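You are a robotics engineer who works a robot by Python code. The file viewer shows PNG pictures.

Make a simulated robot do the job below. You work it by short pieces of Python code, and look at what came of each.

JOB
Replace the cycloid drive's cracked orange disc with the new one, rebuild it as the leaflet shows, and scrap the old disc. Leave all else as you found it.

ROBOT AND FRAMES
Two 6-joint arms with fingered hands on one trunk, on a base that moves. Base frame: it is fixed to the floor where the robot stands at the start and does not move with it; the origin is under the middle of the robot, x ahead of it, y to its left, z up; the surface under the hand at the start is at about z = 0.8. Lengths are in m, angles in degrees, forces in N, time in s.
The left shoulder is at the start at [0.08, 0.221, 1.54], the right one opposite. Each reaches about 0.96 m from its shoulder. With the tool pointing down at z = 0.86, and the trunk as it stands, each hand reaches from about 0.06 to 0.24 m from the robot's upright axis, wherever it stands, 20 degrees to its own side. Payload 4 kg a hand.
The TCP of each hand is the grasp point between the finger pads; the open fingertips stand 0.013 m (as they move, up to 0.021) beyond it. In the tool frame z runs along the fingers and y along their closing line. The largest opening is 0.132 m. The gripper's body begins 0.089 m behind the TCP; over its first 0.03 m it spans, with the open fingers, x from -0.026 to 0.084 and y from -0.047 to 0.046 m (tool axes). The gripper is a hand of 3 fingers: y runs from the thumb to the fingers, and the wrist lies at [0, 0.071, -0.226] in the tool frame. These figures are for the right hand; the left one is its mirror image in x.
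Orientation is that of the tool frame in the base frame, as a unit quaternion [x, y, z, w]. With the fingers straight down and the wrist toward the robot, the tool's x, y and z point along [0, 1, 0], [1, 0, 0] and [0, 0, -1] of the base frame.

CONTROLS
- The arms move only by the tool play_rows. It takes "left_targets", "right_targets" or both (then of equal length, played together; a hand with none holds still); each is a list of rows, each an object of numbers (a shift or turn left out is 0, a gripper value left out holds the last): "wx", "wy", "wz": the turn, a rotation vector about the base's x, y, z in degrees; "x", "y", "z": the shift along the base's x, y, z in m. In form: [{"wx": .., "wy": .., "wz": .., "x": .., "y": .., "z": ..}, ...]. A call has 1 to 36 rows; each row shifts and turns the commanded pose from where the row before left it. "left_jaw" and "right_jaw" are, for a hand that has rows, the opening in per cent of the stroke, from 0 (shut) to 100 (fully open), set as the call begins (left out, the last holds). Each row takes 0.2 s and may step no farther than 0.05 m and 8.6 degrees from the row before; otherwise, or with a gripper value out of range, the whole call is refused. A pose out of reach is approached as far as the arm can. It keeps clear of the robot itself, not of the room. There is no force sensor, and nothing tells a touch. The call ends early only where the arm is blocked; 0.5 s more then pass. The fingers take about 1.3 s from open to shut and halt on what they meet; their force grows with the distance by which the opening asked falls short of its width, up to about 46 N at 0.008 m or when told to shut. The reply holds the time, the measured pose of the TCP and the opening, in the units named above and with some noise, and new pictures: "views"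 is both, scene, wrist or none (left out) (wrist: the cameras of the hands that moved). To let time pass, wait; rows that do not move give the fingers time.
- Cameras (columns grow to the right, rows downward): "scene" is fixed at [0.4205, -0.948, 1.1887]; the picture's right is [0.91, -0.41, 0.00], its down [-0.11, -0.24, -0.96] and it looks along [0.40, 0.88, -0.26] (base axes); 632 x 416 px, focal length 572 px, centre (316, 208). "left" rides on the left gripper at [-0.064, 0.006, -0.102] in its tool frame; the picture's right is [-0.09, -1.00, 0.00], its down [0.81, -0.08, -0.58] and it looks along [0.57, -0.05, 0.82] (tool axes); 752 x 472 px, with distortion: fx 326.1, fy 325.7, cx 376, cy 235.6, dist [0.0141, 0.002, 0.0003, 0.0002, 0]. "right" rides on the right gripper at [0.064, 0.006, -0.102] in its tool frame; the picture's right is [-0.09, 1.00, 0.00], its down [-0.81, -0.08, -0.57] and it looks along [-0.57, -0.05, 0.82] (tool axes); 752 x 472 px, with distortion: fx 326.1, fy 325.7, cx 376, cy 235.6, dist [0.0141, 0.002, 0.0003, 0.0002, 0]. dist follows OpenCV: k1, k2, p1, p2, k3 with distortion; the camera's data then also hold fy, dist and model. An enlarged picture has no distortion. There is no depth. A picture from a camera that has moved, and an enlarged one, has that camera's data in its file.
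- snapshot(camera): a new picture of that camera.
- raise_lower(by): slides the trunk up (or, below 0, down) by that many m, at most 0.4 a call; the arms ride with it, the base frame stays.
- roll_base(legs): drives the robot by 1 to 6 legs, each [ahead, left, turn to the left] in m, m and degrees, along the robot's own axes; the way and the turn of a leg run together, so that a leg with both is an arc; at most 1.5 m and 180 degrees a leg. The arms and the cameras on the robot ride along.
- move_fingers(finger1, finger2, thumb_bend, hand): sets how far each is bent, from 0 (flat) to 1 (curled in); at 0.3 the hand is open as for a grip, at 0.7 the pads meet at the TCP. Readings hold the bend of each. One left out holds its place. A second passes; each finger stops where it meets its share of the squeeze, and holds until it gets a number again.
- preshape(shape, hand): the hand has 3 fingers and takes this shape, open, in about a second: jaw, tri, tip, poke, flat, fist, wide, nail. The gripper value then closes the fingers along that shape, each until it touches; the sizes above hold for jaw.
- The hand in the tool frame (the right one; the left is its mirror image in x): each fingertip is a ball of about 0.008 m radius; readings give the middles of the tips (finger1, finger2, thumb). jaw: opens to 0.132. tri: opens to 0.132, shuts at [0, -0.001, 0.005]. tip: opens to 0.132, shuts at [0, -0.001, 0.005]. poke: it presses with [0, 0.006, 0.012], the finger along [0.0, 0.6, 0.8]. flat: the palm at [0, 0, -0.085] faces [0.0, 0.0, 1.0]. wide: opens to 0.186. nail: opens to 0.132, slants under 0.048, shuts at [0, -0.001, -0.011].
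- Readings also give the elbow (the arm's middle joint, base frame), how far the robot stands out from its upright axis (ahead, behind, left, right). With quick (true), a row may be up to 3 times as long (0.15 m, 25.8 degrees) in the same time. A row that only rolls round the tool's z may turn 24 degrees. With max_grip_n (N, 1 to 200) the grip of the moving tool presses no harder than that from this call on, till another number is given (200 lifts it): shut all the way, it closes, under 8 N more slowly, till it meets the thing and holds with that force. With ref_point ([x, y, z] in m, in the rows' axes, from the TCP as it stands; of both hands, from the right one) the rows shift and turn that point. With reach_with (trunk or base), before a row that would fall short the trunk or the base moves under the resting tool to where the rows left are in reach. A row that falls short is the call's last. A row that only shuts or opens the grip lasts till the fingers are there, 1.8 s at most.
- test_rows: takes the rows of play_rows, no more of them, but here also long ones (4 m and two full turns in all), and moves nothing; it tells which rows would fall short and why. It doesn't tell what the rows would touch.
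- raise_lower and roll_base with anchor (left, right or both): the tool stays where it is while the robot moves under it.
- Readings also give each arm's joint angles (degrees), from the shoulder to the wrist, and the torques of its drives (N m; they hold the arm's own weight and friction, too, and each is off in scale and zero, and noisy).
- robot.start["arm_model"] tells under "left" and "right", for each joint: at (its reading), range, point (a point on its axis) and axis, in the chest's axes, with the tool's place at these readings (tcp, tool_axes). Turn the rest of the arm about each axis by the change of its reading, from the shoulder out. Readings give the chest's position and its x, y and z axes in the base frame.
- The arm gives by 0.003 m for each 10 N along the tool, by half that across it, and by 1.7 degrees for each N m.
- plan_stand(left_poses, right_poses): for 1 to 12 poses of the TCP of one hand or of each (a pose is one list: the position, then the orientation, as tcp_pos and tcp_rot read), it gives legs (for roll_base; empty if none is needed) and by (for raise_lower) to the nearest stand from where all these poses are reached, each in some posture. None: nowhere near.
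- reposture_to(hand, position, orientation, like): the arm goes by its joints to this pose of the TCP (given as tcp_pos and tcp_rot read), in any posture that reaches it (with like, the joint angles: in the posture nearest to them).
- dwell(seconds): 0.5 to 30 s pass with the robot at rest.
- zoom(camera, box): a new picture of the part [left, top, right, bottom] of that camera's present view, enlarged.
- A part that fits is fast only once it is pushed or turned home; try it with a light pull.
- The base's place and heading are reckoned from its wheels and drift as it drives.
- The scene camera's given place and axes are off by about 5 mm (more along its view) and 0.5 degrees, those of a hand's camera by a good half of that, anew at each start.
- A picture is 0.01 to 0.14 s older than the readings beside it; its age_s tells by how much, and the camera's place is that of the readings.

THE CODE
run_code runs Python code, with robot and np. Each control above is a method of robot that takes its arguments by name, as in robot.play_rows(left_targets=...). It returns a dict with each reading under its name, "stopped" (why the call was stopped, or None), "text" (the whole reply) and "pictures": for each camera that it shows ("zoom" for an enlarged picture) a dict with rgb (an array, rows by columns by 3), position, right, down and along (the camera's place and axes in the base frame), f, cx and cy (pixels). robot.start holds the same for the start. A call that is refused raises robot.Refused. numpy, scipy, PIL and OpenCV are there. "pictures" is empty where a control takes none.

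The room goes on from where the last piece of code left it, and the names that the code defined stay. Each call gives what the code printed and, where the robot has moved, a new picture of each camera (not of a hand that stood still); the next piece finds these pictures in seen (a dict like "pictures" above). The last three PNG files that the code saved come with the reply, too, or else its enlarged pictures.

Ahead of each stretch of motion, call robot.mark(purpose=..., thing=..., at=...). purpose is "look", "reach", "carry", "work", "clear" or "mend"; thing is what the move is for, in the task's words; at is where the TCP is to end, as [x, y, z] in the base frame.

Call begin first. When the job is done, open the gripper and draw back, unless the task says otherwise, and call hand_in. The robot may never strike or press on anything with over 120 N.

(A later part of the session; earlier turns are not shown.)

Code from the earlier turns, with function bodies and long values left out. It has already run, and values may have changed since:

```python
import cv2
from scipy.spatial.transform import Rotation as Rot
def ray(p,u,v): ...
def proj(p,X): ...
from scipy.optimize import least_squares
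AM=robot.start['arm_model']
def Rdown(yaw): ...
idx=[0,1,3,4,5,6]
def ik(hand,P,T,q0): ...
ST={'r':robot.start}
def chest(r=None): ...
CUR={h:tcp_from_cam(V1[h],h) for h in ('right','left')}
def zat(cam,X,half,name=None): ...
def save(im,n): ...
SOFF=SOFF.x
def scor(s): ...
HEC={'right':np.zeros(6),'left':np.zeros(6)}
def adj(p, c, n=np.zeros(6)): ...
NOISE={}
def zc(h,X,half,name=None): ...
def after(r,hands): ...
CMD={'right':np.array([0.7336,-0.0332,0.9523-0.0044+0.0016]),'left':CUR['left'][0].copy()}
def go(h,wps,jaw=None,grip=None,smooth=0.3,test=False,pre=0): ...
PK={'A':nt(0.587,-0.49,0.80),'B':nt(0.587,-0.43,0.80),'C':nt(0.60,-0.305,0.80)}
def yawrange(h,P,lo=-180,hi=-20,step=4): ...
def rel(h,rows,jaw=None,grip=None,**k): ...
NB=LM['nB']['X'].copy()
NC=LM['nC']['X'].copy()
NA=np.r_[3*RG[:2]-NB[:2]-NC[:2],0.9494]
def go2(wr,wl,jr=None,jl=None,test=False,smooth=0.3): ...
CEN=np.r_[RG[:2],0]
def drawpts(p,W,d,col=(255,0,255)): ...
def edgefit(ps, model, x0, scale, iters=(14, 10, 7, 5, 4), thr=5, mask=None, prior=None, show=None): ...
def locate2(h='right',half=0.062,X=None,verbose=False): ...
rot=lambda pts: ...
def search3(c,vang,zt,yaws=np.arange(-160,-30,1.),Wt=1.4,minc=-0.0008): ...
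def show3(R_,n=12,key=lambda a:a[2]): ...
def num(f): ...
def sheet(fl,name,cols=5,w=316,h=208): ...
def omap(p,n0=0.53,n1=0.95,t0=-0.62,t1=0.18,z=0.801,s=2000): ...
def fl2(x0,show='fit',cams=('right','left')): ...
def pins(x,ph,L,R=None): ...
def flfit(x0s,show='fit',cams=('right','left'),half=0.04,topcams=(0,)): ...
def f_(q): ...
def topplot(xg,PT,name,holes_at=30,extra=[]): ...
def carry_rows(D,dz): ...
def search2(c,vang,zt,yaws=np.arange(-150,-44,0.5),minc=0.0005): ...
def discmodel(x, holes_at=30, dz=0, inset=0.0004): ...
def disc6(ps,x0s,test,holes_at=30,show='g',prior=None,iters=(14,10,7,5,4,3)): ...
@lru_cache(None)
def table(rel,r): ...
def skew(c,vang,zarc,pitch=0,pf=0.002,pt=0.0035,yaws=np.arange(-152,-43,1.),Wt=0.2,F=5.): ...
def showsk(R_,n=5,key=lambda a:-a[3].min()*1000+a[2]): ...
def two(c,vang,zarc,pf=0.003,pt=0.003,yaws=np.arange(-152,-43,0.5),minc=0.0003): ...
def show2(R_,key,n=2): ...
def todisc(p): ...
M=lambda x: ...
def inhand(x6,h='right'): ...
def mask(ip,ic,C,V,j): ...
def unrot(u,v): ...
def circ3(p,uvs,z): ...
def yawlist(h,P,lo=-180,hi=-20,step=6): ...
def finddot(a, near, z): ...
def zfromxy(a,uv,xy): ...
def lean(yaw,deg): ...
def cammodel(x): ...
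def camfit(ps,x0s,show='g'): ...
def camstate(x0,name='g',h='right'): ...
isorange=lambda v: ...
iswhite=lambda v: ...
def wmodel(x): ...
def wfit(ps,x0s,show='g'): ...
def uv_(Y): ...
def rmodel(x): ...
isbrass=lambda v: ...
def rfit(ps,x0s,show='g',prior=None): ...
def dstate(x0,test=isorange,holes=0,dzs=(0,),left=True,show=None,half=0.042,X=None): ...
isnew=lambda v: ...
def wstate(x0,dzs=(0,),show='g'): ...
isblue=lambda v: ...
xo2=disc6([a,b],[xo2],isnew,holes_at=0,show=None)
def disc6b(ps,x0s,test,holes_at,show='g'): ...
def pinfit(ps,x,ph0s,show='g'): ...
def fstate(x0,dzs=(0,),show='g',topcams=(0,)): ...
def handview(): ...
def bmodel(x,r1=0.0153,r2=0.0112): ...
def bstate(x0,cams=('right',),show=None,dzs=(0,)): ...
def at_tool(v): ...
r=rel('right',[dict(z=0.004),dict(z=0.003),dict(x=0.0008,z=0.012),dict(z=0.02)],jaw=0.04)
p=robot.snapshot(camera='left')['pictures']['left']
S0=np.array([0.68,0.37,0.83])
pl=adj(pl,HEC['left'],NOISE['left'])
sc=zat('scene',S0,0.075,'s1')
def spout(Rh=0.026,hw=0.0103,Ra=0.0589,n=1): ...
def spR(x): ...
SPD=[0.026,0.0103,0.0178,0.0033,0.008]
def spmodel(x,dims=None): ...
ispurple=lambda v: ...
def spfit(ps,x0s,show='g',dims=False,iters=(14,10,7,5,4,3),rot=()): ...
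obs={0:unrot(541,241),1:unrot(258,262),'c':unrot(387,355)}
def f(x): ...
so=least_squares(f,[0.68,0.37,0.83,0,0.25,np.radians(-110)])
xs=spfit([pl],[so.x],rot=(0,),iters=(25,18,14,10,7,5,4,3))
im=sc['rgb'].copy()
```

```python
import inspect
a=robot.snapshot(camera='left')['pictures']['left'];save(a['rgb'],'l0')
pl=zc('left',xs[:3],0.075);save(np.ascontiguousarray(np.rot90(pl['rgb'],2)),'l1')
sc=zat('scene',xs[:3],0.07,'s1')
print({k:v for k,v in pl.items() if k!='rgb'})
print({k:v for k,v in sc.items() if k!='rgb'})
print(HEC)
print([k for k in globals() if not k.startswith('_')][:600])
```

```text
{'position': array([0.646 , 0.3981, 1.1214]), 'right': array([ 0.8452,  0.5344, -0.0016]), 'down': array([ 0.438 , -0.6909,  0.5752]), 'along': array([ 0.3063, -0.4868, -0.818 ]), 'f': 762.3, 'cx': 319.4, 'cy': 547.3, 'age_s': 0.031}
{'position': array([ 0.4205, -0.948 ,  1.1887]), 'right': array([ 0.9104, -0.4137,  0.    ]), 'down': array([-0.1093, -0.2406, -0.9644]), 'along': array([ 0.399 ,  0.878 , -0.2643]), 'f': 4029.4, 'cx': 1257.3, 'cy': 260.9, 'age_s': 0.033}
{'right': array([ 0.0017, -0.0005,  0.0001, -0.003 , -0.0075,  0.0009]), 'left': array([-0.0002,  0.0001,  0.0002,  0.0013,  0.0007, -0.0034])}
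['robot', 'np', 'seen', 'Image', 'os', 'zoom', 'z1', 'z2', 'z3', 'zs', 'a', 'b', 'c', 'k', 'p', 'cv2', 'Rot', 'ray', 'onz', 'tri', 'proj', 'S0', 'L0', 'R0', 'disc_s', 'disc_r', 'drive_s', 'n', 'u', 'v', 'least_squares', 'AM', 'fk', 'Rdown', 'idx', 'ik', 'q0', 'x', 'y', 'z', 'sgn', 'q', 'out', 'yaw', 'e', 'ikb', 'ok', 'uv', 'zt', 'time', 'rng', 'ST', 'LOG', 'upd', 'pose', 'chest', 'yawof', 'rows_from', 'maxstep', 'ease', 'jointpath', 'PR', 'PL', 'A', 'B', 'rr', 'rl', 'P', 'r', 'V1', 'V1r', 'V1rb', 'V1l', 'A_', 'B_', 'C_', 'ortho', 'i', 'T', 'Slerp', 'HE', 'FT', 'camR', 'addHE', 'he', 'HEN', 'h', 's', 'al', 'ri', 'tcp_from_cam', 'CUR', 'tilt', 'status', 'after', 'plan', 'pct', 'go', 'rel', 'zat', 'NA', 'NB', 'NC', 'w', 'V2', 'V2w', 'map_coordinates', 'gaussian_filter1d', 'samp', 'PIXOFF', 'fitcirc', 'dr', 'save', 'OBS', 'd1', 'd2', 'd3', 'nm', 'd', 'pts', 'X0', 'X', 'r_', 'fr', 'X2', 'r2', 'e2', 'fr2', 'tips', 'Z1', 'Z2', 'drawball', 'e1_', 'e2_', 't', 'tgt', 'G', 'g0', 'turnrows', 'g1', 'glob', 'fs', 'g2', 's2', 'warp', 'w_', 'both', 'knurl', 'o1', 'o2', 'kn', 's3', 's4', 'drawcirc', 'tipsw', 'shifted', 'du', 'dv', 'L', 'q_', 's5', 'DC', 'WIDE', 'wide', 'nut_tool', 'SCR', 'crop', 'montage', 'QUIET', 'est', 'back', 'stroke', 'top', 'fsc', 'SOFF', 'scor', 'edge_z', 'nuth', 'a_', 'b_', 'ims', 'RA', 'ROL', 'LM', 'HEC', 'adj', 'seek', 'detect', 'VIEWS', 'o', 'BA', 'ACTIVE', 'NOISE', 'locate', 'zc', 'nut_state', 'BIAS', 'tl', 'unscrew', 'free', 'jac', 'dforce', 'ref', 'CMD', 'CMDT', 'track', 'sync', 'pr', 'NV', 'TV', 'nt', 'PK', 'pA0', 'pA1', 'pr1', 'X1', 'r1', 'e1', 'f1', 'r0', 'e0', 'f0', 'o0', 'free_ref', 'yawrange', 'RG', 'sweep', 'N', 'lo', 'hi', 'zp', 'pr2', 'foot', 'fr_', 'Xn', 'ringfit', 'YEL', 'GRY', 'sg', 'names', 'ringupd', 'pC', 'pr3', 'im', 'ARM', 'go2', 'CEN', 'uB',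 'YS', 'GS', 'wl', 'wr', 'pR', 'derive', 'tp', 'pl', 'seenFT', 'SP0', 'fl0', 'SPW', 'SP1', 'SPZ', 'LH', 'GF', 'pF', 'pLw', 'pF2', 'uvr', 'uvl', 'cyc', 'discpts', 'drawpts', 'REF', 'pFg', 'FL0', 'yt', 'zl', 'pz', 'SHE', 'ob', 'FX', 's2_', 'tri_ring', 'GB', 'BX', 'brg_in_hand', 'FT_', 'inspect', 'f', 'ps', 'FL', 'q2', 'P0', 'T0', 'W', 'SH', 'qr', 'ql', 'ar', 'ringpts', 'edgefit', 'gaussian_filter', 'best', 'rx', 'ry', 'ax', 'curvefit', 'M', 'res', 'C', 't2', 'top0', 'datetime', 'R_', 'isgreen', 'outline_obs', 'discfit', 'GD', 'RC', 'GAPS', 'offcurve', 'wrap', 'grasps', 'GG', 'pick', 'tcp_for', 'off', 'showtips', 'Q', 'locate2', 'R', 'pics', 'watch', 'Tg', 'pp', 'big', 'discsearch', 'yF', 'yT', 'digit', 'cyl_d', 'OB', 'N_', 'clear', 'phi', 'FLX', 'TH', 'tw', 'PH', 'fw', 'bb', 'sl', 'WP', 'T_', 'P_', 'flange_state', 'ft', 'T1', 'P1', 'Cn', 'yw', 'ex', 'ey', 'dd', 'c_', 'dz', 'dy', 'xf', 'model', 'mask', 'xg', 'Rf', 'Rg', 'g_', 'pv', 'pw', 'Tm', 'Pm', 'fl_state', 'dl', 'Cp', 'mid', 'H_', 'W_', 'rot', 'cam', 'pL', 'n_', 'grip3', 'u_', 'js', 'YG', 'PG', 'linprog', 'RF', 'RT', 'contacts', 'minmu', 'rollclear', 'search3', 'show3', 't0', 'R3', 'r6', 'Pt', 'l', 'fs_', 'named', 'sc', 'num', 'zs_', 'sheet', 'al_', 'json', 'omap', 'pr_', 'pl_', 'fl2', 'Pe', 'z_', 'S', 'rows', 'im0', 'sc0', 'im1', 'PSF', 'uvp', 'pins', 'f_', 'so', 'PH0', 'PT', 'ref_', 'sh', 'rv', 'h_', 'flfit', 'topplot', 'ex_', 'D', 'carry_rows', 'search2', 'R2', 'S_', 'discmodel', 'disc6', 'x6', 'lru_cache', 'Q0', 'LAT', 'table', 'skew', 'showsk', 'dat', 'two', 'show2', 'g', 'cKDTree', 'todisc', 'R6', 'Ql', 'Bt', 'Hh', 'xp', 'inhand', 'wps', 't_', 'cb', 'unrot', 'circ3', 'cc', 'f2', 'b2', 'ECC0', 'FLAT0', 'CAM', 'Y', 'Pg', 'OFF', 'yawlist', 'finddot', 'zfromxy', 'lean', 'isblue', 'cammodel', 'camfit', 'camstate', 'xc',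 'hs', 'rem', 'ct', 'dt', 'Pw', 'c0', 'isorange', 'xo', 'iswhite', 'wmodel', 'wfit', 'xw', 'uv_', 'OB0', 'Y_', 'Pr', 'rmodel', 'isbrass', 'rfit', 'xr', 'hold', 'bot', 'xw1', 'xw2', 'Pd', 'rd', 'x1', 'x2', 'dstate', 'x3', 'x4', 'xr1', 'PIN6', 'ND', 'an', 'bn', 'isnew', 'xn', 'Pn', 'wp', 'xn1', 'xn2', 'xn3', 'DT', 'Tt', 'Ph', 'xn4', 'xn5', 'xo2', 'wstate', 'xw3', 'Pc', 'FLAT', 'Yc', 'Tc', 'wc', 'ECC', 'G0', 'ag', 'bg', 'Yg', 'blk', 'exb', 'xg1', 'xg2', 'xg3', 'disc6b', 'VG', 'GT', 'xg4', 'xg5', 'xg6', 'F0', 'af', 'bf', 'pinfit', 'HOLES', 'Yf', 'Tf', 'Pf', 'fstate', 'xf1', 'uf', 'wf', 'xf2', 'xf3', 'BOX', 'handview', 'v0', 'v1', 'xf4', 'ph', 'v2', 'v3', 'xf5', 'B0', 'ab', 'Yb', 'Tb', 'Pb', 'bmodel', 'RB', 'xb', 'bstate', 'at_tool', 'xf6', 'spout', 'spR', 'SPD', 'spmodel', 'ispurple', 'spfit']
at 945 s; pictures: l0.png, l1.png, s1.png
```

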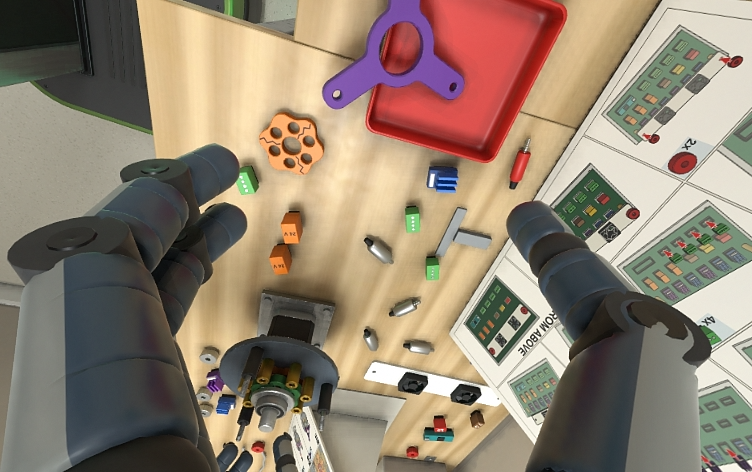

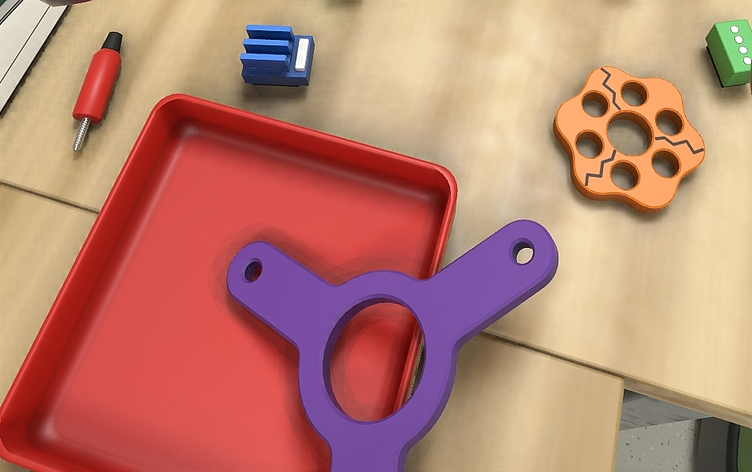

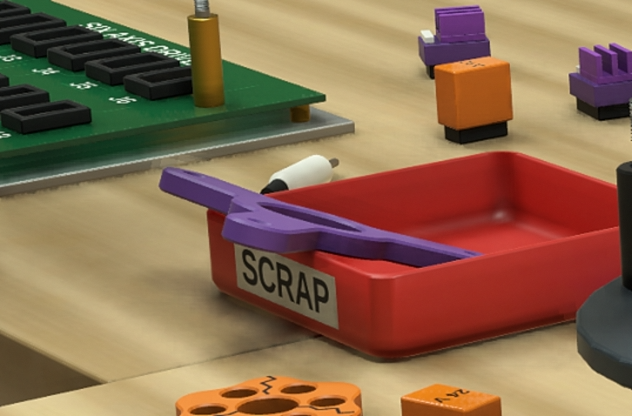

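```python
s_old=zat('scene',PK['old'],0.06);q=dict(s_old);q['position']=np.array(q['position'])+SOFF
im=q['rgb'].copy()
print(xo2, PK)
```

```text
[ 0.7461  0.0161  0.9036 -0.0038 -0.0037 -1.254 ] {'A': array([ 0.7063, -0.2929,  0.814 ]), 'B': array([ 0.6899, -0.2362,  0.814 ]), 'C': array([ 0.6666, -0.1213,  0.814 ]), 'brg': array([0.607 , 0.0289, 0.811 ]), 'fl': array([0.7262, 0.1676, 0.801 ]), 'fl_tcp': array([0.7256, 0.1727, 0.8424]), 'fl_top': array([0.7247, 0.168 , 0.8298]), 'cam': array([0.6149, 0.1099, 0.811 ]), 'cam_dot': np.float64(103.90380618198687), 'old': array([0.6352, 0.2628, 0.8113]), 'old_va': np.float64(-72.36451721429627), 'old_cmd': array([0.6356, 0.2574, 0.8139])}
at 945 s; pictures: 3129_zoom.png
```

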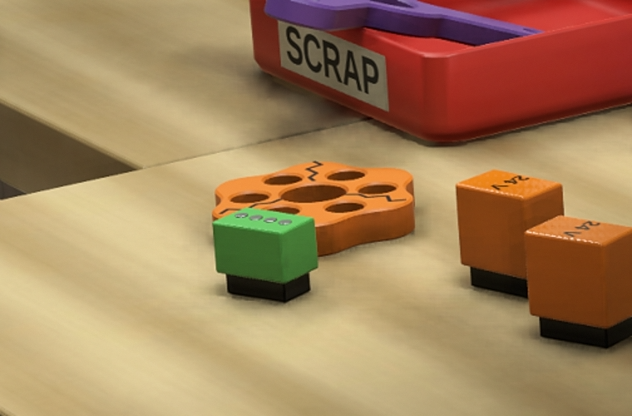

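```python
xd=np.r_[PK['old'],0,0,np.radians(PK['old_va'])]
plo=zc('left',PK['old'],0.05)
xdl=disc6([plo],[xd],isorange,show='g1',prior=lambda x:np.r_[(x[2]-0.8112)/0.0001,x[3:5]/0.001])
qs=scor(s_old);im=qs['rgb'].copy()
for C_ in discmodel(xdl): drawpts(qs,C_,im)
save(cv2.resize(im,None,fx=1.5,fy=1.5),'g2')
print(proj(qs,xdl[:3]))
```

```text
[0.6356 0.2575 0.8067] [  0.   -0.  -73.2] 118 246
[[308.5503 219.9759]]
at 945 s; pictures: g1.png, g2.png
```

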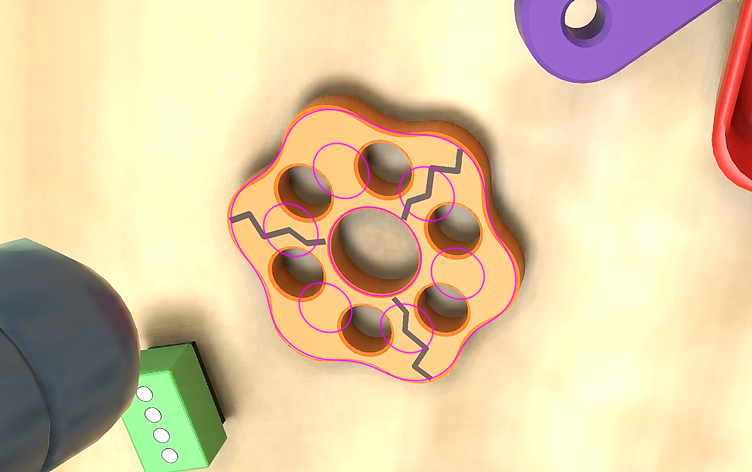

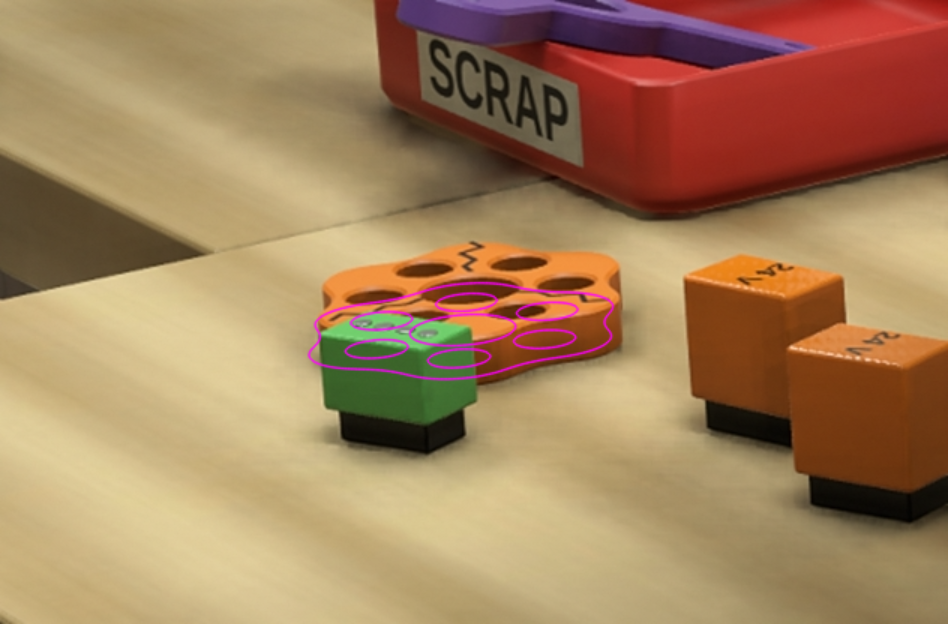

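```python
def fixcam(p,X,uv):
    # turn the camera so that X projects at uv
    o,d=ray(p,*uv);e=np.array(X)-o;e/=np.linalg.norm(e);d=d/np.linalg.norm(d)
    w=np.cross(d,e);return np.r_[0,0,0,w]
xo_=edgefit([plo],lambda x:discmodel(np.r_[x[0],x[1],0.8112,0,0,x[2]],0),np.r_[0.6357,0.2596,np.radians(-73)],[.001,.001,.03],thr=2.5,show='g1')
print(xo_)
XO=np.r_[xo_[0][:2],0.8112]
nS=fixcam(qs,XO,(314.5,194.3))
print(np.degrees(nS[3:]))
sc2=adj(scor(sc),np.zeros(6),nS)
x0s=[np.r_[0.6763,0.3849,z,np.radians([rx,ry,-119])] for z in (0.833,0.838,0.843) for rx,ry in ((-4,21),(-7,17))]
xs=spfit([pl,sc2],x0s,show='g',rot=(0,))
```

```text
(array([ 0.636 ,  0.2596, -1.2647]), 209, 495)
[-0.0971  0.045   0.0904]
[0.6767 0.3844 0.8375] [  -4.5   19.2 -119.2] [] 224 329
[0.6767 0.3844 0.8375] [  -4.5   19.2 -119.2] [] 222 329
at 945 s; pictures: g1.png, g.png
```

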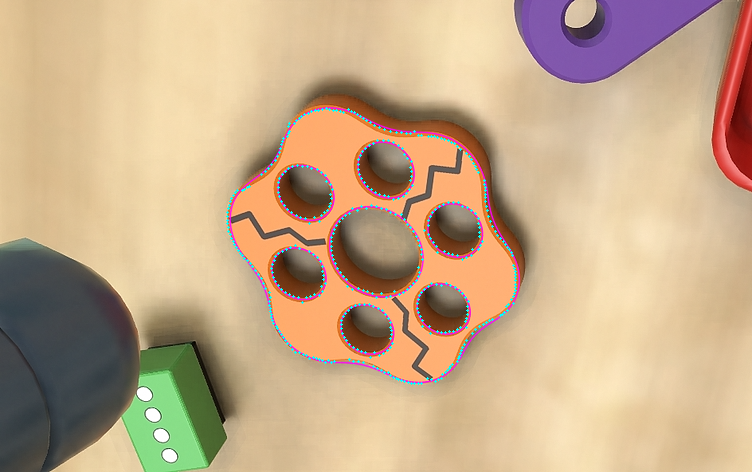

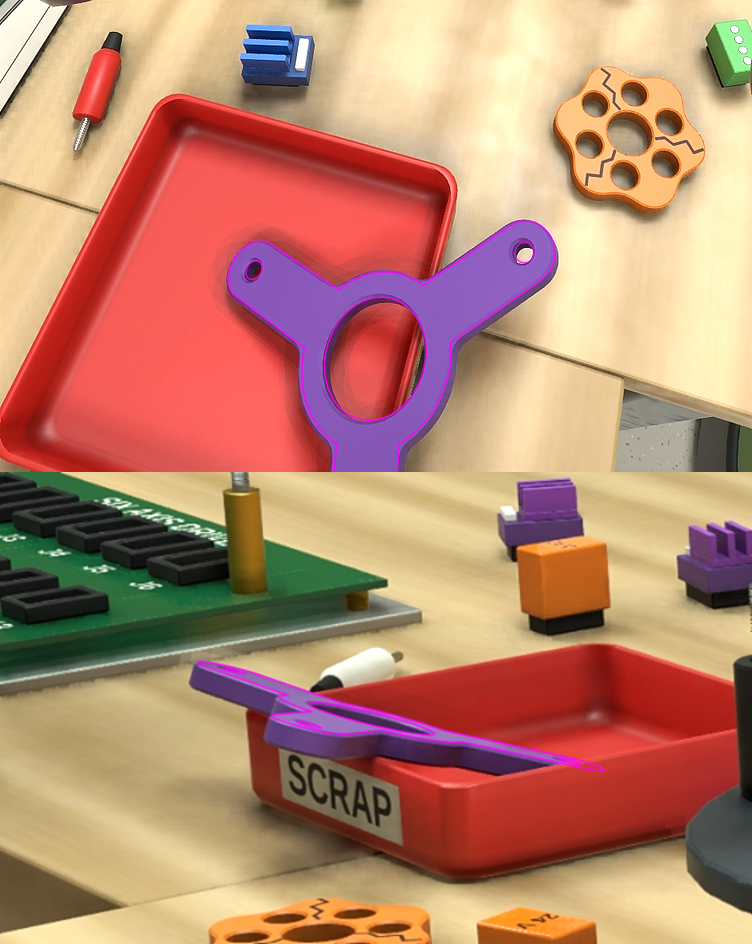

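```python
print(AM['left']['at'],AM['left']['range'],idx)
c,C=chest()
def ikw(h,P,T,q0=None):
    Tc=C.T@T;Pc=C.T@(np.array(P)-c)
    if q0 is None:
        best=None
        for j7 in (-150,-80,0,80,150):
            for j5 in (-30,30):
                q,e=ik(h,Pc,Tc,[-10,15,0,80,j5,-85,j7])
                if best is None or e<best[1]-0.1: best=(q,e)
            if best[1]<.3: break
        return best
    return ik(h,Pc,Tc,q0)
Rs=spR(xs);Rt=Rot.from_rotvec([xs[3],xs[4],0]).as_matrix();h0=np.degrees(xs[5])
for k in range(3):
    for rev in (0,1):
        hd=h0+120*k;yw=hd+(0 if rev else 180)
        T=Rt@Rdown(yw);P=xs[:3]+Rt@(0.0216*np.r_[np.cos(np.radians(hd)),np.sin(np.radians(hd)),0])+Rt[:,2]*0.001
        for h in ('left','right'):
            q,e=ikw(h,P,T);print(h,'arm',round(hd),'rev',rev,'yaw',round((yw+180)%360-180),np.round(q),round(e,1))
for nm,hd in (('B',16.7),('C',136.7),('A',-103.3)):
    for rev in (0,1):
        yw=hd+(0 if rev else 180)
        for z in (0.9365,0.98):
            P=np.r_[CEN[:2],z]+0.0216*np.r_[np.cos(np.radians(hd)),np.sin(np.radians(hd)),0]
            q,e=ikw('left',P,Rdown(yw));print('left',nm,'rev',rev,'yaw',round((yw+180)%360-180),z,np.round(q),round(e,1))
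```

```text
[0.0, 36.61, 0.0, 56.76, -0.01, -104.57, -0.04] [[-107.0, 107.0], [-66.0, 124.0], [0.0, 0.0], [2.0, 147.0], [-164.0, 164.0], [-115.0, 115.0], [-172.0, 172.0]] [0, 1, 3, 4, 5, 6]
left arm -119 rev 0 yaw 61 [   4.   43.    0.   12. -153.   97. -136.] 32.5
right arm -119 rev 0 yaw 61 [-40.  49.   0.  12.   3. -91. -13.] 122.6
left arm -119 rev 1 yaw -119 [  -8.   24.    0.   48.  -32.  -71. -118.] 0.0
right arm -119 rev 1 yaw -119 [-37.  46.   0.  12.  32. -29. 150.] 42.9
left arm 1 rev 0 yaw -179 [  1.  27.   0.  43.  10. -50. 164.] 0.0
right arm 1 rev 0 yaw -179 [ -41.   47.    0.   12.  -30.  -39. -107.] 79.5
left arm 1 rev 1 yaw 1 [  -1.   44.    0.   12.   -5. -101.  -10.] 67.6
right arm 1 rev 1 yaw 1 [-35.  48.   0.  12.  36. -80.  36.] 138.2
left arm 121 rev 0 yaw -59 [ -4.  43.   0.  12. -34. -88. -61.] 22.9
right arm 121 rev 0 yaw -59 [ -36.   47.    0.   12. -124.   55.  -98.] 92.1
left arm 121 rev 1 yaw 121 [   9.   37.    0.   24. -142.   76.  -88.] 0.0
right arm 121 rev 1 yaw 121 [-45.  49.   0.  12. -24. -71. -57.] 113.2
left B rev 0 yaw -163 0.9365 [ -42.   32.    0.   50.  -34.  -58. -121.] 0.0
left B rev 0 yaw -163 0.98 [ -42.   31.    0.   60.  -31.  -65. -126.] 0.0
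left B rev 1 yaw 17 0.9365 [-33.  54.   0.  12.  23. -92.  33.] 33.6
left B rev 1 yaw 17 0.98 [-33.  57.   0.  12.  24. -98.  35.] 19.8
left C rev 0 yaw -43 0.9365 [ -40.   54.    0.   12.  -10. -100.  -14.] 20.1
left C rev 0 yaw -43 0.98 [ -40.   57.    0.   12.  -10. -106.  -15.] 6.3
left C rev 1 yaw 137 0.9365 [-35.  22.   0.  68.  16. -52. 155.] 0.0
left C rev 1 yaw 137 0.98 [-35.  21.   0.  76.  15. -59. 157.] 0.0
left A rev 0 yaw 77 0.9365 [-34.  39.   0.  38.  41. -75.  88.] 0.0
left A rev 0 yaw 77 0.98 [ -34.   36.    0.   51. -140.   82.  -85.] 0.0
left A rev 1 yaw -103 0.9365 [-46.  53.   0.  12. -37. -82. -58.] 9.3
left A rev 1 yaw -103 0.98 [-47.  48.   0.  29. -37. -94. -65.] 0.0
at 945 s; pictures: none, as the robot has not moved
```

```python
def sp_grasp(x,k=0,up=0.0):
    Rt=Rot.from_rotvec([x[3],x[4],0]).as_matrix();hd=np.degrees(x[5])+120*k
    T=Rt@Rdown(hd);P=x[:3]+T[:,1]*0.0194-T[:,2]*(0.0005+up)
    return P,T
Pg,Tg=sp_grasp(xs);print(Pg)
Pa=np.r_[CEN[:2],0.936]+0.0194*np.r_[np.cos(np.radians(-103.3)),np.sin(np.radians(-103.3)),0]
print(go('left',[(Pg,Tg,0.5),(Pg+[0,0,0.16],Tg,0.5),(Pa+[0,0,0.05],-103.3,0.5),(Pa,None,0.5)],test=True))
for dz in (0,0.03,0.05,0.08):
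    print(dz,[ (np.round(q).tolist(),round(e,1)) for q,e in (ikw('left',Pa+[0,0,dz],Rdown(-103.3),[-46,45,0,30,-37,-90,-60]),ikw('left',Pg+[0,0,dz],Tg,[-8,24,0,48,-32,-71,-118]))])
    print('   ',[yawrange('right',np.r_[N[:2],0.949+dz]) for N in (NA,NB,NC)])
```

```text
[0.6682 0.3677 0.8424]
13 left hand would fall short: row 11, 12, 13 (row 11: the arm would meet the other arm; short by 0.043 m and 3.0 degrees; no clear posture reaches the last pose from here; it does with the base 0.0 m ahead and -0.1 to the left and the trunk moved by -0.15; with reach_with the robot looks for a place from which the rows are in reach)
left hand would fall short: row 11, 12, 13 (row 11: the arm would meet the other arm; short by 0.043 m and 3.0 degrees; no clear posture reaches the last pose from here; it does with the base 0.0 m ahead and -0.1 to the left and the trunk moved by -0.15; with reach_with the robot looks for a place from which the rows are in reach)
left fingertips at the last pose, as now bent (base frame): [[0.717, -0.051, 0.93], [0.741, -0.058, 0.93], [0.756, 0.059, 0.931]]
0 [([-46.0, 53.0, 0.0, 12.0, -37.0, -82.0, -58.0], np.float64(9.0)), ([-8.0, 25.0, 0.0, 47.0, -32.0, -70.0, -118.0], np.float64(0.0))]
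    [(-180, -52, 29), (-180, -20, 37), (-180, -40, 30)]
0.03 [([-46.0, 52.0, 0.0, 20.0, -37.0, -89.0, -62.0], np.float64(0.0)), ([-8.0, 22.0, 0.0, 56.0, -31.0, -76.0, -121.0], np.float64(0.0))]
    [(-180, -60, 27), (-180, -40, 32), (-180, -48, 28)]
0.05 [([-46.0, 47.0, 0.0, 32.0, -37.0, -95.0, -67.0], np.float64(0.0)), ([-8.0, 21.0, 0.0, 61.0, -30.0, -79.0, -123.0], np.float64(0.0))]
    [(-180, -64, 26), (-180, -48, 30), (-180, -52, 27)]
0.08 [([-46.0, 45.0, 0.0, 42.0, -38.0, -101.0, -71.0], np.float64(0.0)), ([-8.0, 20.0, 0.0, 68.0, -30.0, -84.0, -126.0], np.float64(0.0))]
    [(-180, -72, 24), (-180, -56, 28), (-180, -60, 25)]
at 945 s; pictures: scene
```

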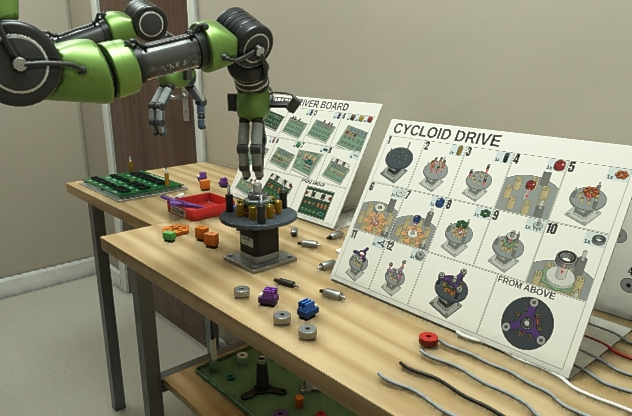

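```python
Ppre,Tg=sp_grasp(xs,up=0.04)
wr=[(CMD['right']+[0,0,0.03],None,0.12),(np.r_[PK['A'][:2],1.10],-110,0.22)]
wl=[(Ppre+[0,0,0.04],Tg,0.08)]
go2(wr,wl,test=True)
robot.mark(purpose='reach',thing='purple spider',at=[float(v) for v in Pg])
go2(wr,wl,jl=0.104)
r=robot.raise_lower(by=-0.04)
for h in CMD: CMD[h]=CMD[h]+[0,0,-0.04]
after(r,['right','left'])
print(CMD,CUR['left'][0],r['chest position'])
```

```text
11 ['right hand would fall short: row 10, 11 (row 10: joint 5 at its end (1 is at the shoulder); short by 0.017 m and 1.0 degrees; no clear posture reaches the last pose from here; it does with the base -0.071 m ahead and 0.071 to the left; it does with the tool turned by [6.0, -14.0, 0.0] degrees about the base axes; with reach_with the robot looks for a place from which the rows are in reach)', 'left fingertips at the last pose, as now bent (base frame): [[0.645, 0.329, 0.93], [0.664, 0.316, 0.925], [0.707, 0.423, 0.902]]']
  t=948.2 [ 0.7138 -0.2626  1.0899] [0.7147, -0.2659, 1.0905] yaw -111.3 open 0.0406 bend [0.58, 0.58, 0.58]
  t=948.2 [0.6813 0.371  0.9204] [0.6832, 0.372, 0.9191] yaw -117.5 open 0.104 bend [0.39, 0.39, 0.39]
Traceback (most recent call last):
  File "code363", line 6, in <module>
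    go2(wr,wl,jl=0.104)
    ~~~^^^^^^^^^^^^^^^^
  File "code65", line 17, in go2
    raise RuntimeError('stopped: '+str(r['stopped'])+str(short))
RuntimeError: stopped: None['right hand out of reach, approached as far as the arm can: row 10 (row 10: joint 5 at its end (1 is at the shoulder); short by 0.017 m and 1.0 degrees)']
at 948 s; pictures: scene, right, left
```

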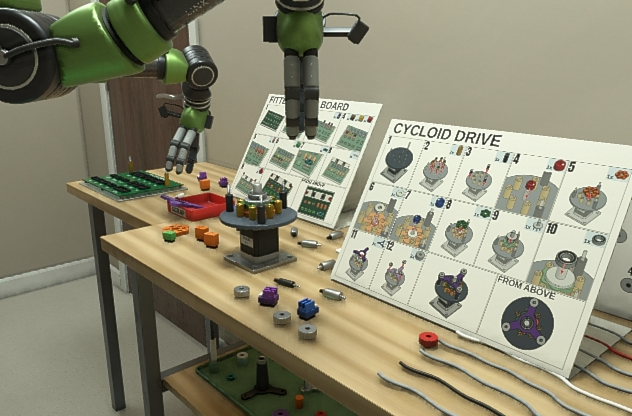

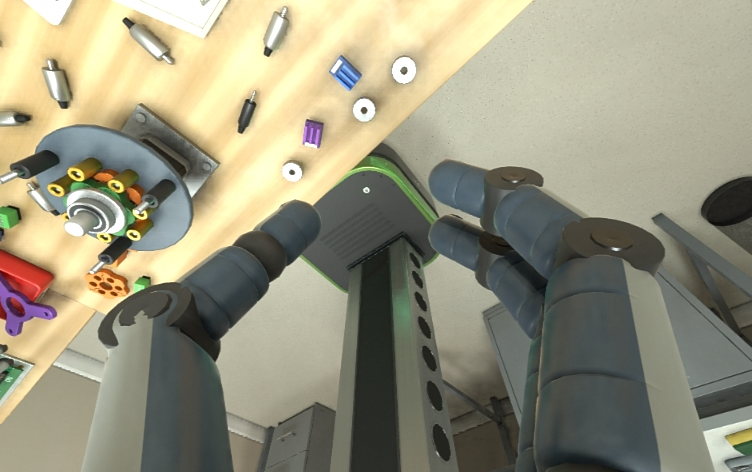

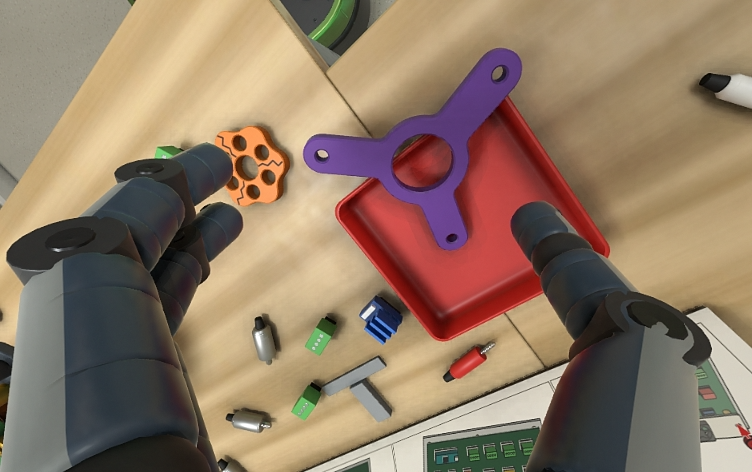

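```python
pl1=zc('left',xs[:3],0.075)
xs1=spfit([pl1],[xs],show=None)
xs2=spfit([pl1,pl,sc2],[xs],show=None)
print(CUR['left'][0])
r=robot.raise_lower(by=-0.04)
for h in CMD: CMD[h]=CMD[h]+[0,0,-0.04]
after(r,['right','left'])
print(CMD,CUR['left'][0],r['chest position'])
pl2=zc('left',xs[:3],0.07)
xs3=spfit([pl2],[xs],show='g')
xs4=spfit([pl2,pl1,pl,sc2],[xs],show=None)
P0,T0=CUR['left'];print('in tool',T0.T@(xs3[:3]-P0),T0.T@(xs4[:3]-P0),np.degrees(Rot.from_matrix(T0.T@sp_grasp(xs3)[1]).as_rotvec()))
```

```text
[0.6762 0.3852 0.8398] [  -5.2   20.  -119.4] [] 159 292
[0.6765 0.3857 0.8407] [  -8.2   20.9 -119.4] [] 324 580
[0.6813 0.371  0.9204]
  t=949.2 [ 0.7142 -0.2642  1.0517] [0.714, -0.2646, 1.0523] yaw -111.4 open 0.0406 bend [0.58, 0.58, 0.58]
  t=949.2 [0.6821 0.3694 0.8817] [0.6837, 0.3717, 0.8805] yaw -117.5 open 0.104 bend [0.39, 0.39, 0.39]
{'right': array([ 0.7138, -0.2626,  1.0499]), 'left': array([0.6813, 0.371 , 0.8804])} [0.6821 0.3694 0.8817] [0.1798, 0.0577, 1.5002]
[0.677  0.3842 0.8398] [  -5.4   19.9 -119.6] [] 150 258
[0.6766 0.3856 0.8407] [  -8.1   20.5 -119.5] [] 393 747
in tool [-0.0012 -0.0198  0.04  ] [-0.0025 -0.0207  0.0392] [-1.3556 -0.3895  0.5054]
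at 949 s; pictures: scene, right, left, g.png
```

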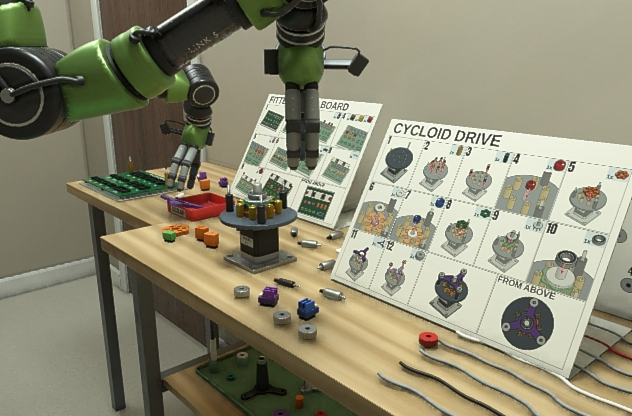

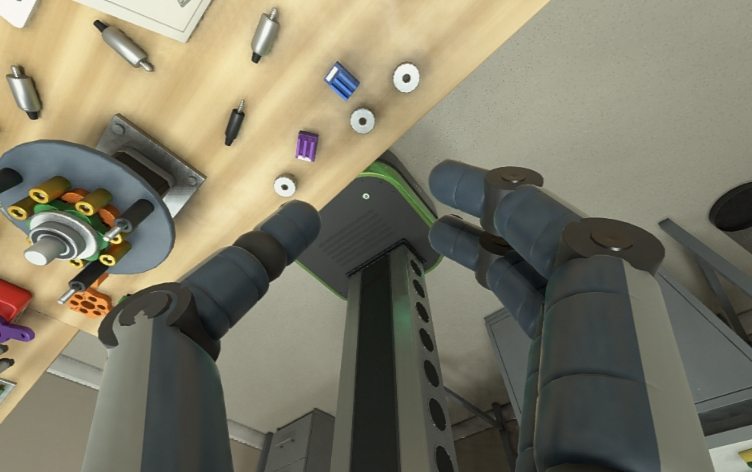

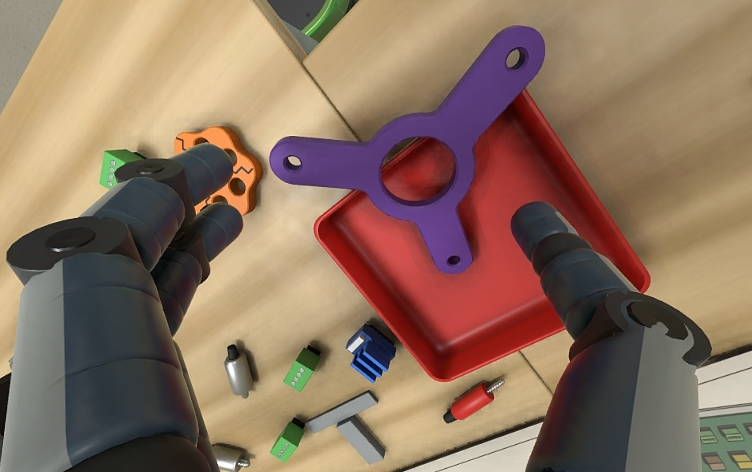

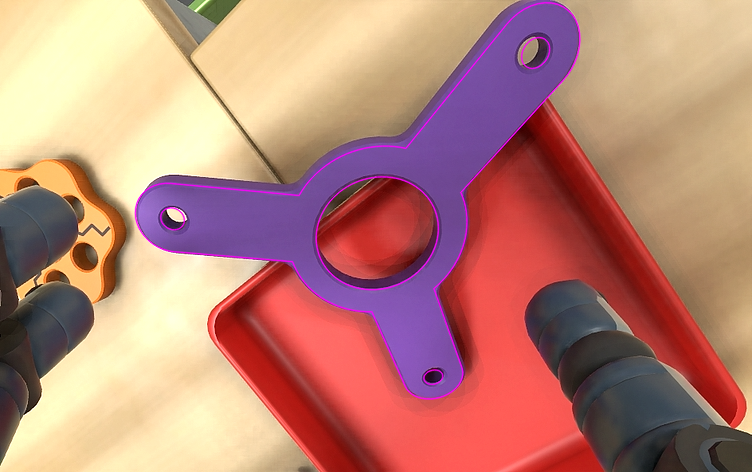

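```python
def sp_holes(x): return np.array([x[:3]+spR(x)@np.r_[0.0589*np.cos(k*2*np.pi/3),0.0589*np.sin(k*2*np.pi/3),0] for k in range(3)])
ZH=[zc('left',X,0.017) for X in sp_holes(xs3)]+[zc('left',xs3[:3],0.03)]
ims=[]
for p in ZH:
    im=np.clip(p['rgb']*1.4,0,255).astype(np.uint8)
    ims.append(im)
save(np.vstack([np.hstack(ims[:2]),np.hstack(ims[2:])]),'g')
```

```text
at 949 s; pictures: g.png
```

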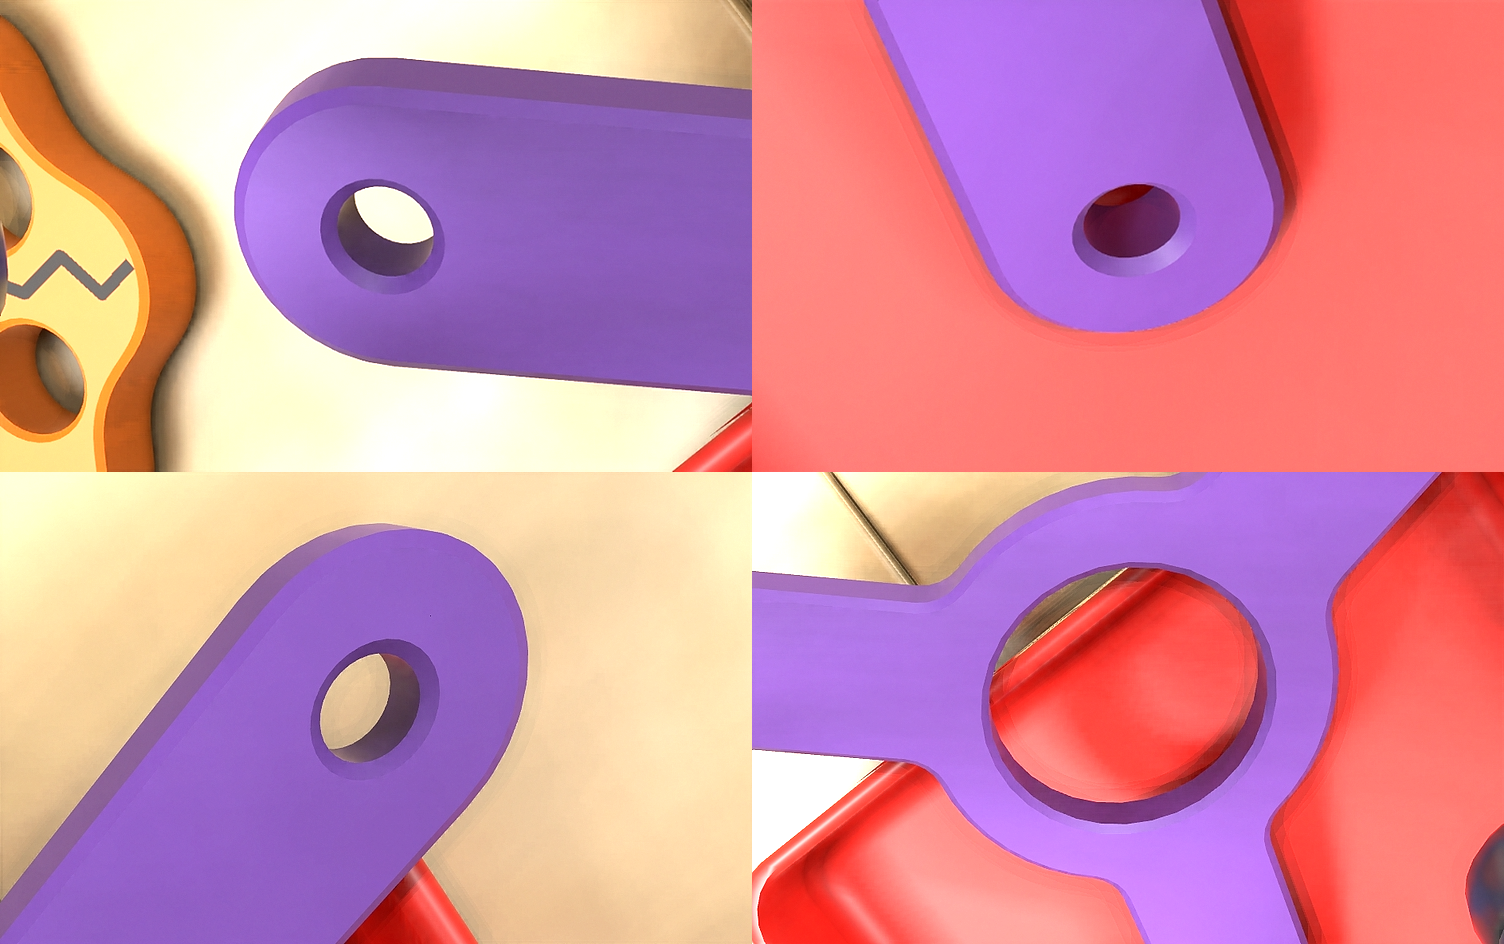

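```python
def sp_loops(d):
    Rh,hw,Rb,rh,th,ch=d[:6]
    O=spout(Rh,hw);t=np.roll(O,-1,0)-np.roll(O,1,0);N=np.c_[t[:,1],-t[:,0]];N/=np.linalg.norm(N,axis=1)[:,None]
    a=np.linspace(0,2*np.pi,90,endpoint=False);U=np.c_[np.cos(a),np.sin(a)]
    # leave out the corners between hub and arm
    okO=np.ones(len(O),bool);r=np.linalg.norm(O,axis=1);ang=np.abs((np.degrees(np.arctan2(O[:,1],O[:,0]))+60)%120-60)
    okO&=~((r<Rh+0.004)&(ang<33))
    L=[(O,N,okO),(Rb*U,-U,np.ones(90,bool))]
    for k in range(3): L.append((0.0589*np.array([np.cos(k*2*np.pi/3),np.sin(k*2*np.pi/3)])+rh*U[::2],-U[::2],np.ones(45,bool)))
    return L
def sp_curves(x,d):
    th,ch=d[4],d[5];R_=spR(x);out=[]
    for O,N,ok in sp_loops(d):
        for ins,z in ((ch,0),(0,-ch),(0,-th+ch)):
            out.append(np.c_[O-N*ins,np.full(len(O),z)]@R_.T+x[:3])
    return out
def spfit2(ps,x0,d0,dims=False,iters=(12,8,5,4),weak=False,show='g',prior=None,rot=()):
    st={}
    def M(x):
        st['x']=x;return sp_curves(x,x[6:] if dims else d0)
    LP=sp_loops(d0)
    def mask(ip,ic,C,V,j):
        O,N,ok=LP[ic//3];R_=spR(st['x']);Nw=np.c_[N,0*N[:,0]]@R_.T;v=ps[ip]['position']-C;v/=np.linalg.norm(v,axis=1)[:,None]
        a=(v*Nw).sum(1);b=v@R_[:,2];n=len(j);k=V.shape[1]
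        a_=V[np.arange(n),np.clip(j-10,0,k-1)];b_=V[np.arange(n),np.clip(j+10,0,k-1)]
        sil=ispurple(a_)^ispurple(b_);ins=ispurple(a_)&ispurple(b_)
        lvl=ic%3
        if lvl==0: m=((a+b<0)&sil)|(weak&(a+b>0.5)&ins)
        elif lvl==1: m=((a+b>=0)&(a<0)&sil)|(weak&(a>0.15)&~sil)
        else: m=(a>0)&(a<b)&sil
        if lvl==2 and ic>=6:
            c=C.mean(0)+R_[:,2]*(d0[4]-2*d0[5]);hit=C+v*((d0[4]-2*d0[5])/b)[:,None];m&=np.linalg.norm(hit-c,axis=1)<d0[3]-0.0002
        return m&ok
    x,n,N=edgefit(ps,M,np.r_[x0,d0] if dims else np.array(x0,float),[.001]*3+[.02]*3+([.001]*6 if dims else []),iters=iters,thr=1.0 if weak else 2,mask=mask,prior=prior)
    print(np.round(x[:3],5),np.round(np.degrees(x[3:6]),2),np.round(x[6:]*1e3,2),n,N)
    if show:
        ims=[]
        for i,p in enumerate(ps):
            im=np.clip(p['rgb']*1.3,0,255).astype(np.uint8)
            for C_ in M(x): drawpts(p,C_,im,(255,255,0))
            im=cv2.resize(im,(752,472));ims.append(np.rot90(im,2) if i in rot else im)
        if len(ims)==4: save(np.vstack([np.hstack(ims[:2]),np.hstack(ims[2:])]),show)
        else: save(np.vstack(ims),show)
    return x
D0=np.array([0.026,0.0103,0.0178,0.0033,0.007,0.001])
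xa=spfit2([pl2],xs3,D0,show=None,iters=(8,6,4,3))
xa=spfit2([pl2]+ZH,xa,D0,dims=True,show=None,iters=(20,14,8,5))
xa=spfit2(ZH,xa[:6],xa[6:],dims=True,weak=True,iters=(6,5,4,3))
```

```text
[0.6772 0.3842 0.8401] [  -5.46   20.   -119.58] [] 147 243
[0.8645 0.4252 1.3583] [  -4.37   19.79 -119.15] [  26.92   10.97   17.92    3.49 1116.13  555.08] 450 516
[0.8267 0.4173 1.2538] [  -4.41   19.78 -119.16] [ 26.92  10.97  17.89   3.5  893.28 443.66] 293 298
at 949 s; pictures: g.png
```

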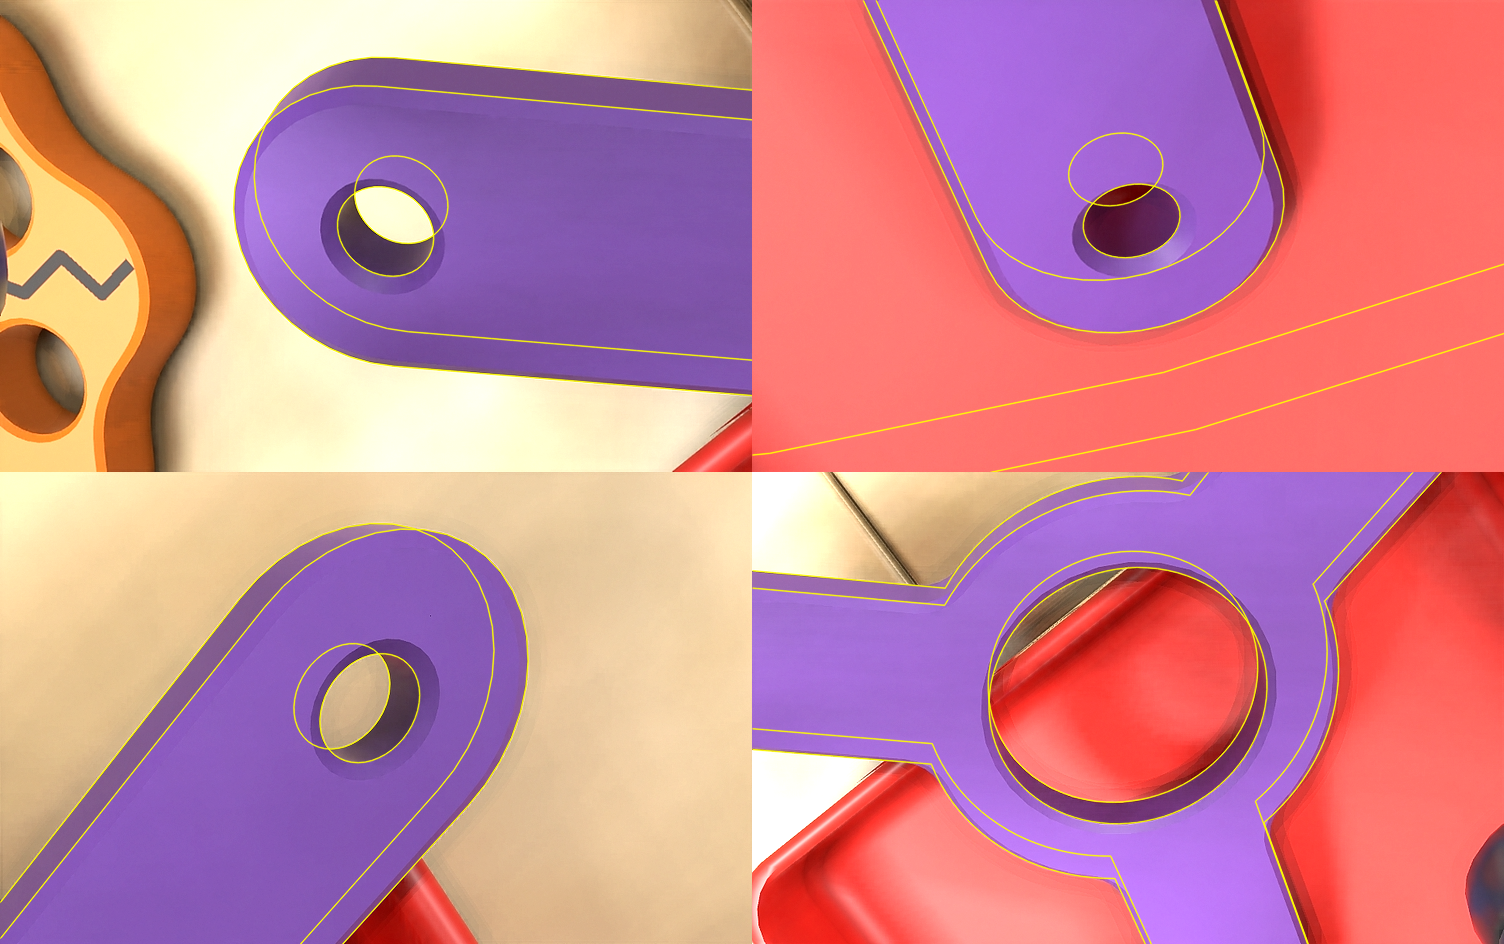

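```python
SPD2=np.array([0.02695,0.01098,0.0179,0.0035,0.008,0.001])
xa=np.r_[xa[:3]-spR(xa)[:,2]*(xa[11]-0.001),xa[3:6]]
def spstate(x0,show=None,h='left',iters=(14,9,5,3),coarse=True):
    x=np.array(x0,float)
    if coarse:
        p=zc(h,x[:3],0.075);x=spfit2([p],x,SPD2,show=None,iters=iters)
    Z=[zc(h,X,0.017) for X in sp_holes(x)]+[zc(h,x[:3],0.03)]
    x=spfit2(Z,x,SPD2,iters=(14,8,5,3),show=show)
    P0,T0=CUR[h];R_=spR(x);W=P0+np.array(ST['r'][h+'_fingertips'])@T0.T
    print(' centre in tool',np.round(T0.T@(x[:3]-P0)*1e3,2),'normal in tool',np.round(np.degrees(T0.T@R_[:,2])[:2],2),'arm in tool',np.round(np.degrees(np.arctan2(*(T0.T@R_[:,0])[:2])),2),'tips in spider',[np.round(R_.T@(w-x[:3])*1e3,1).tolist() for w in W])
    return x
xs5=spstate(xa,coarse=False)
for p in (pl1,pl): spfit2([p],xs5,SPD2,show=None,iters=(10,7,5,3))
```

```text
[0.677  0.3839 0.8385] [  -4.44   19.82 -119.15] [] 212 219
 centre in tool [ -0.73 -19.87  41.28] normal in tool [ 0.73 -0.49] arm in tool 0.09 tips in spider [[81.0, -12.3, 35.7], [79.2, 12.0, 35.8], [-40.6, 0.4, 37.2]]
[0.6763 0.3849 0.8378] [  -4.65   19.91 -119.11] [] 261 299
[0.6771 0.3847 0.8367] [  -4.94   19.27 -118.88] [] 223 262
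at 949 s; pictures: 3156_zoom.png, 3158_zoom.png, 3160_zoom.png
```

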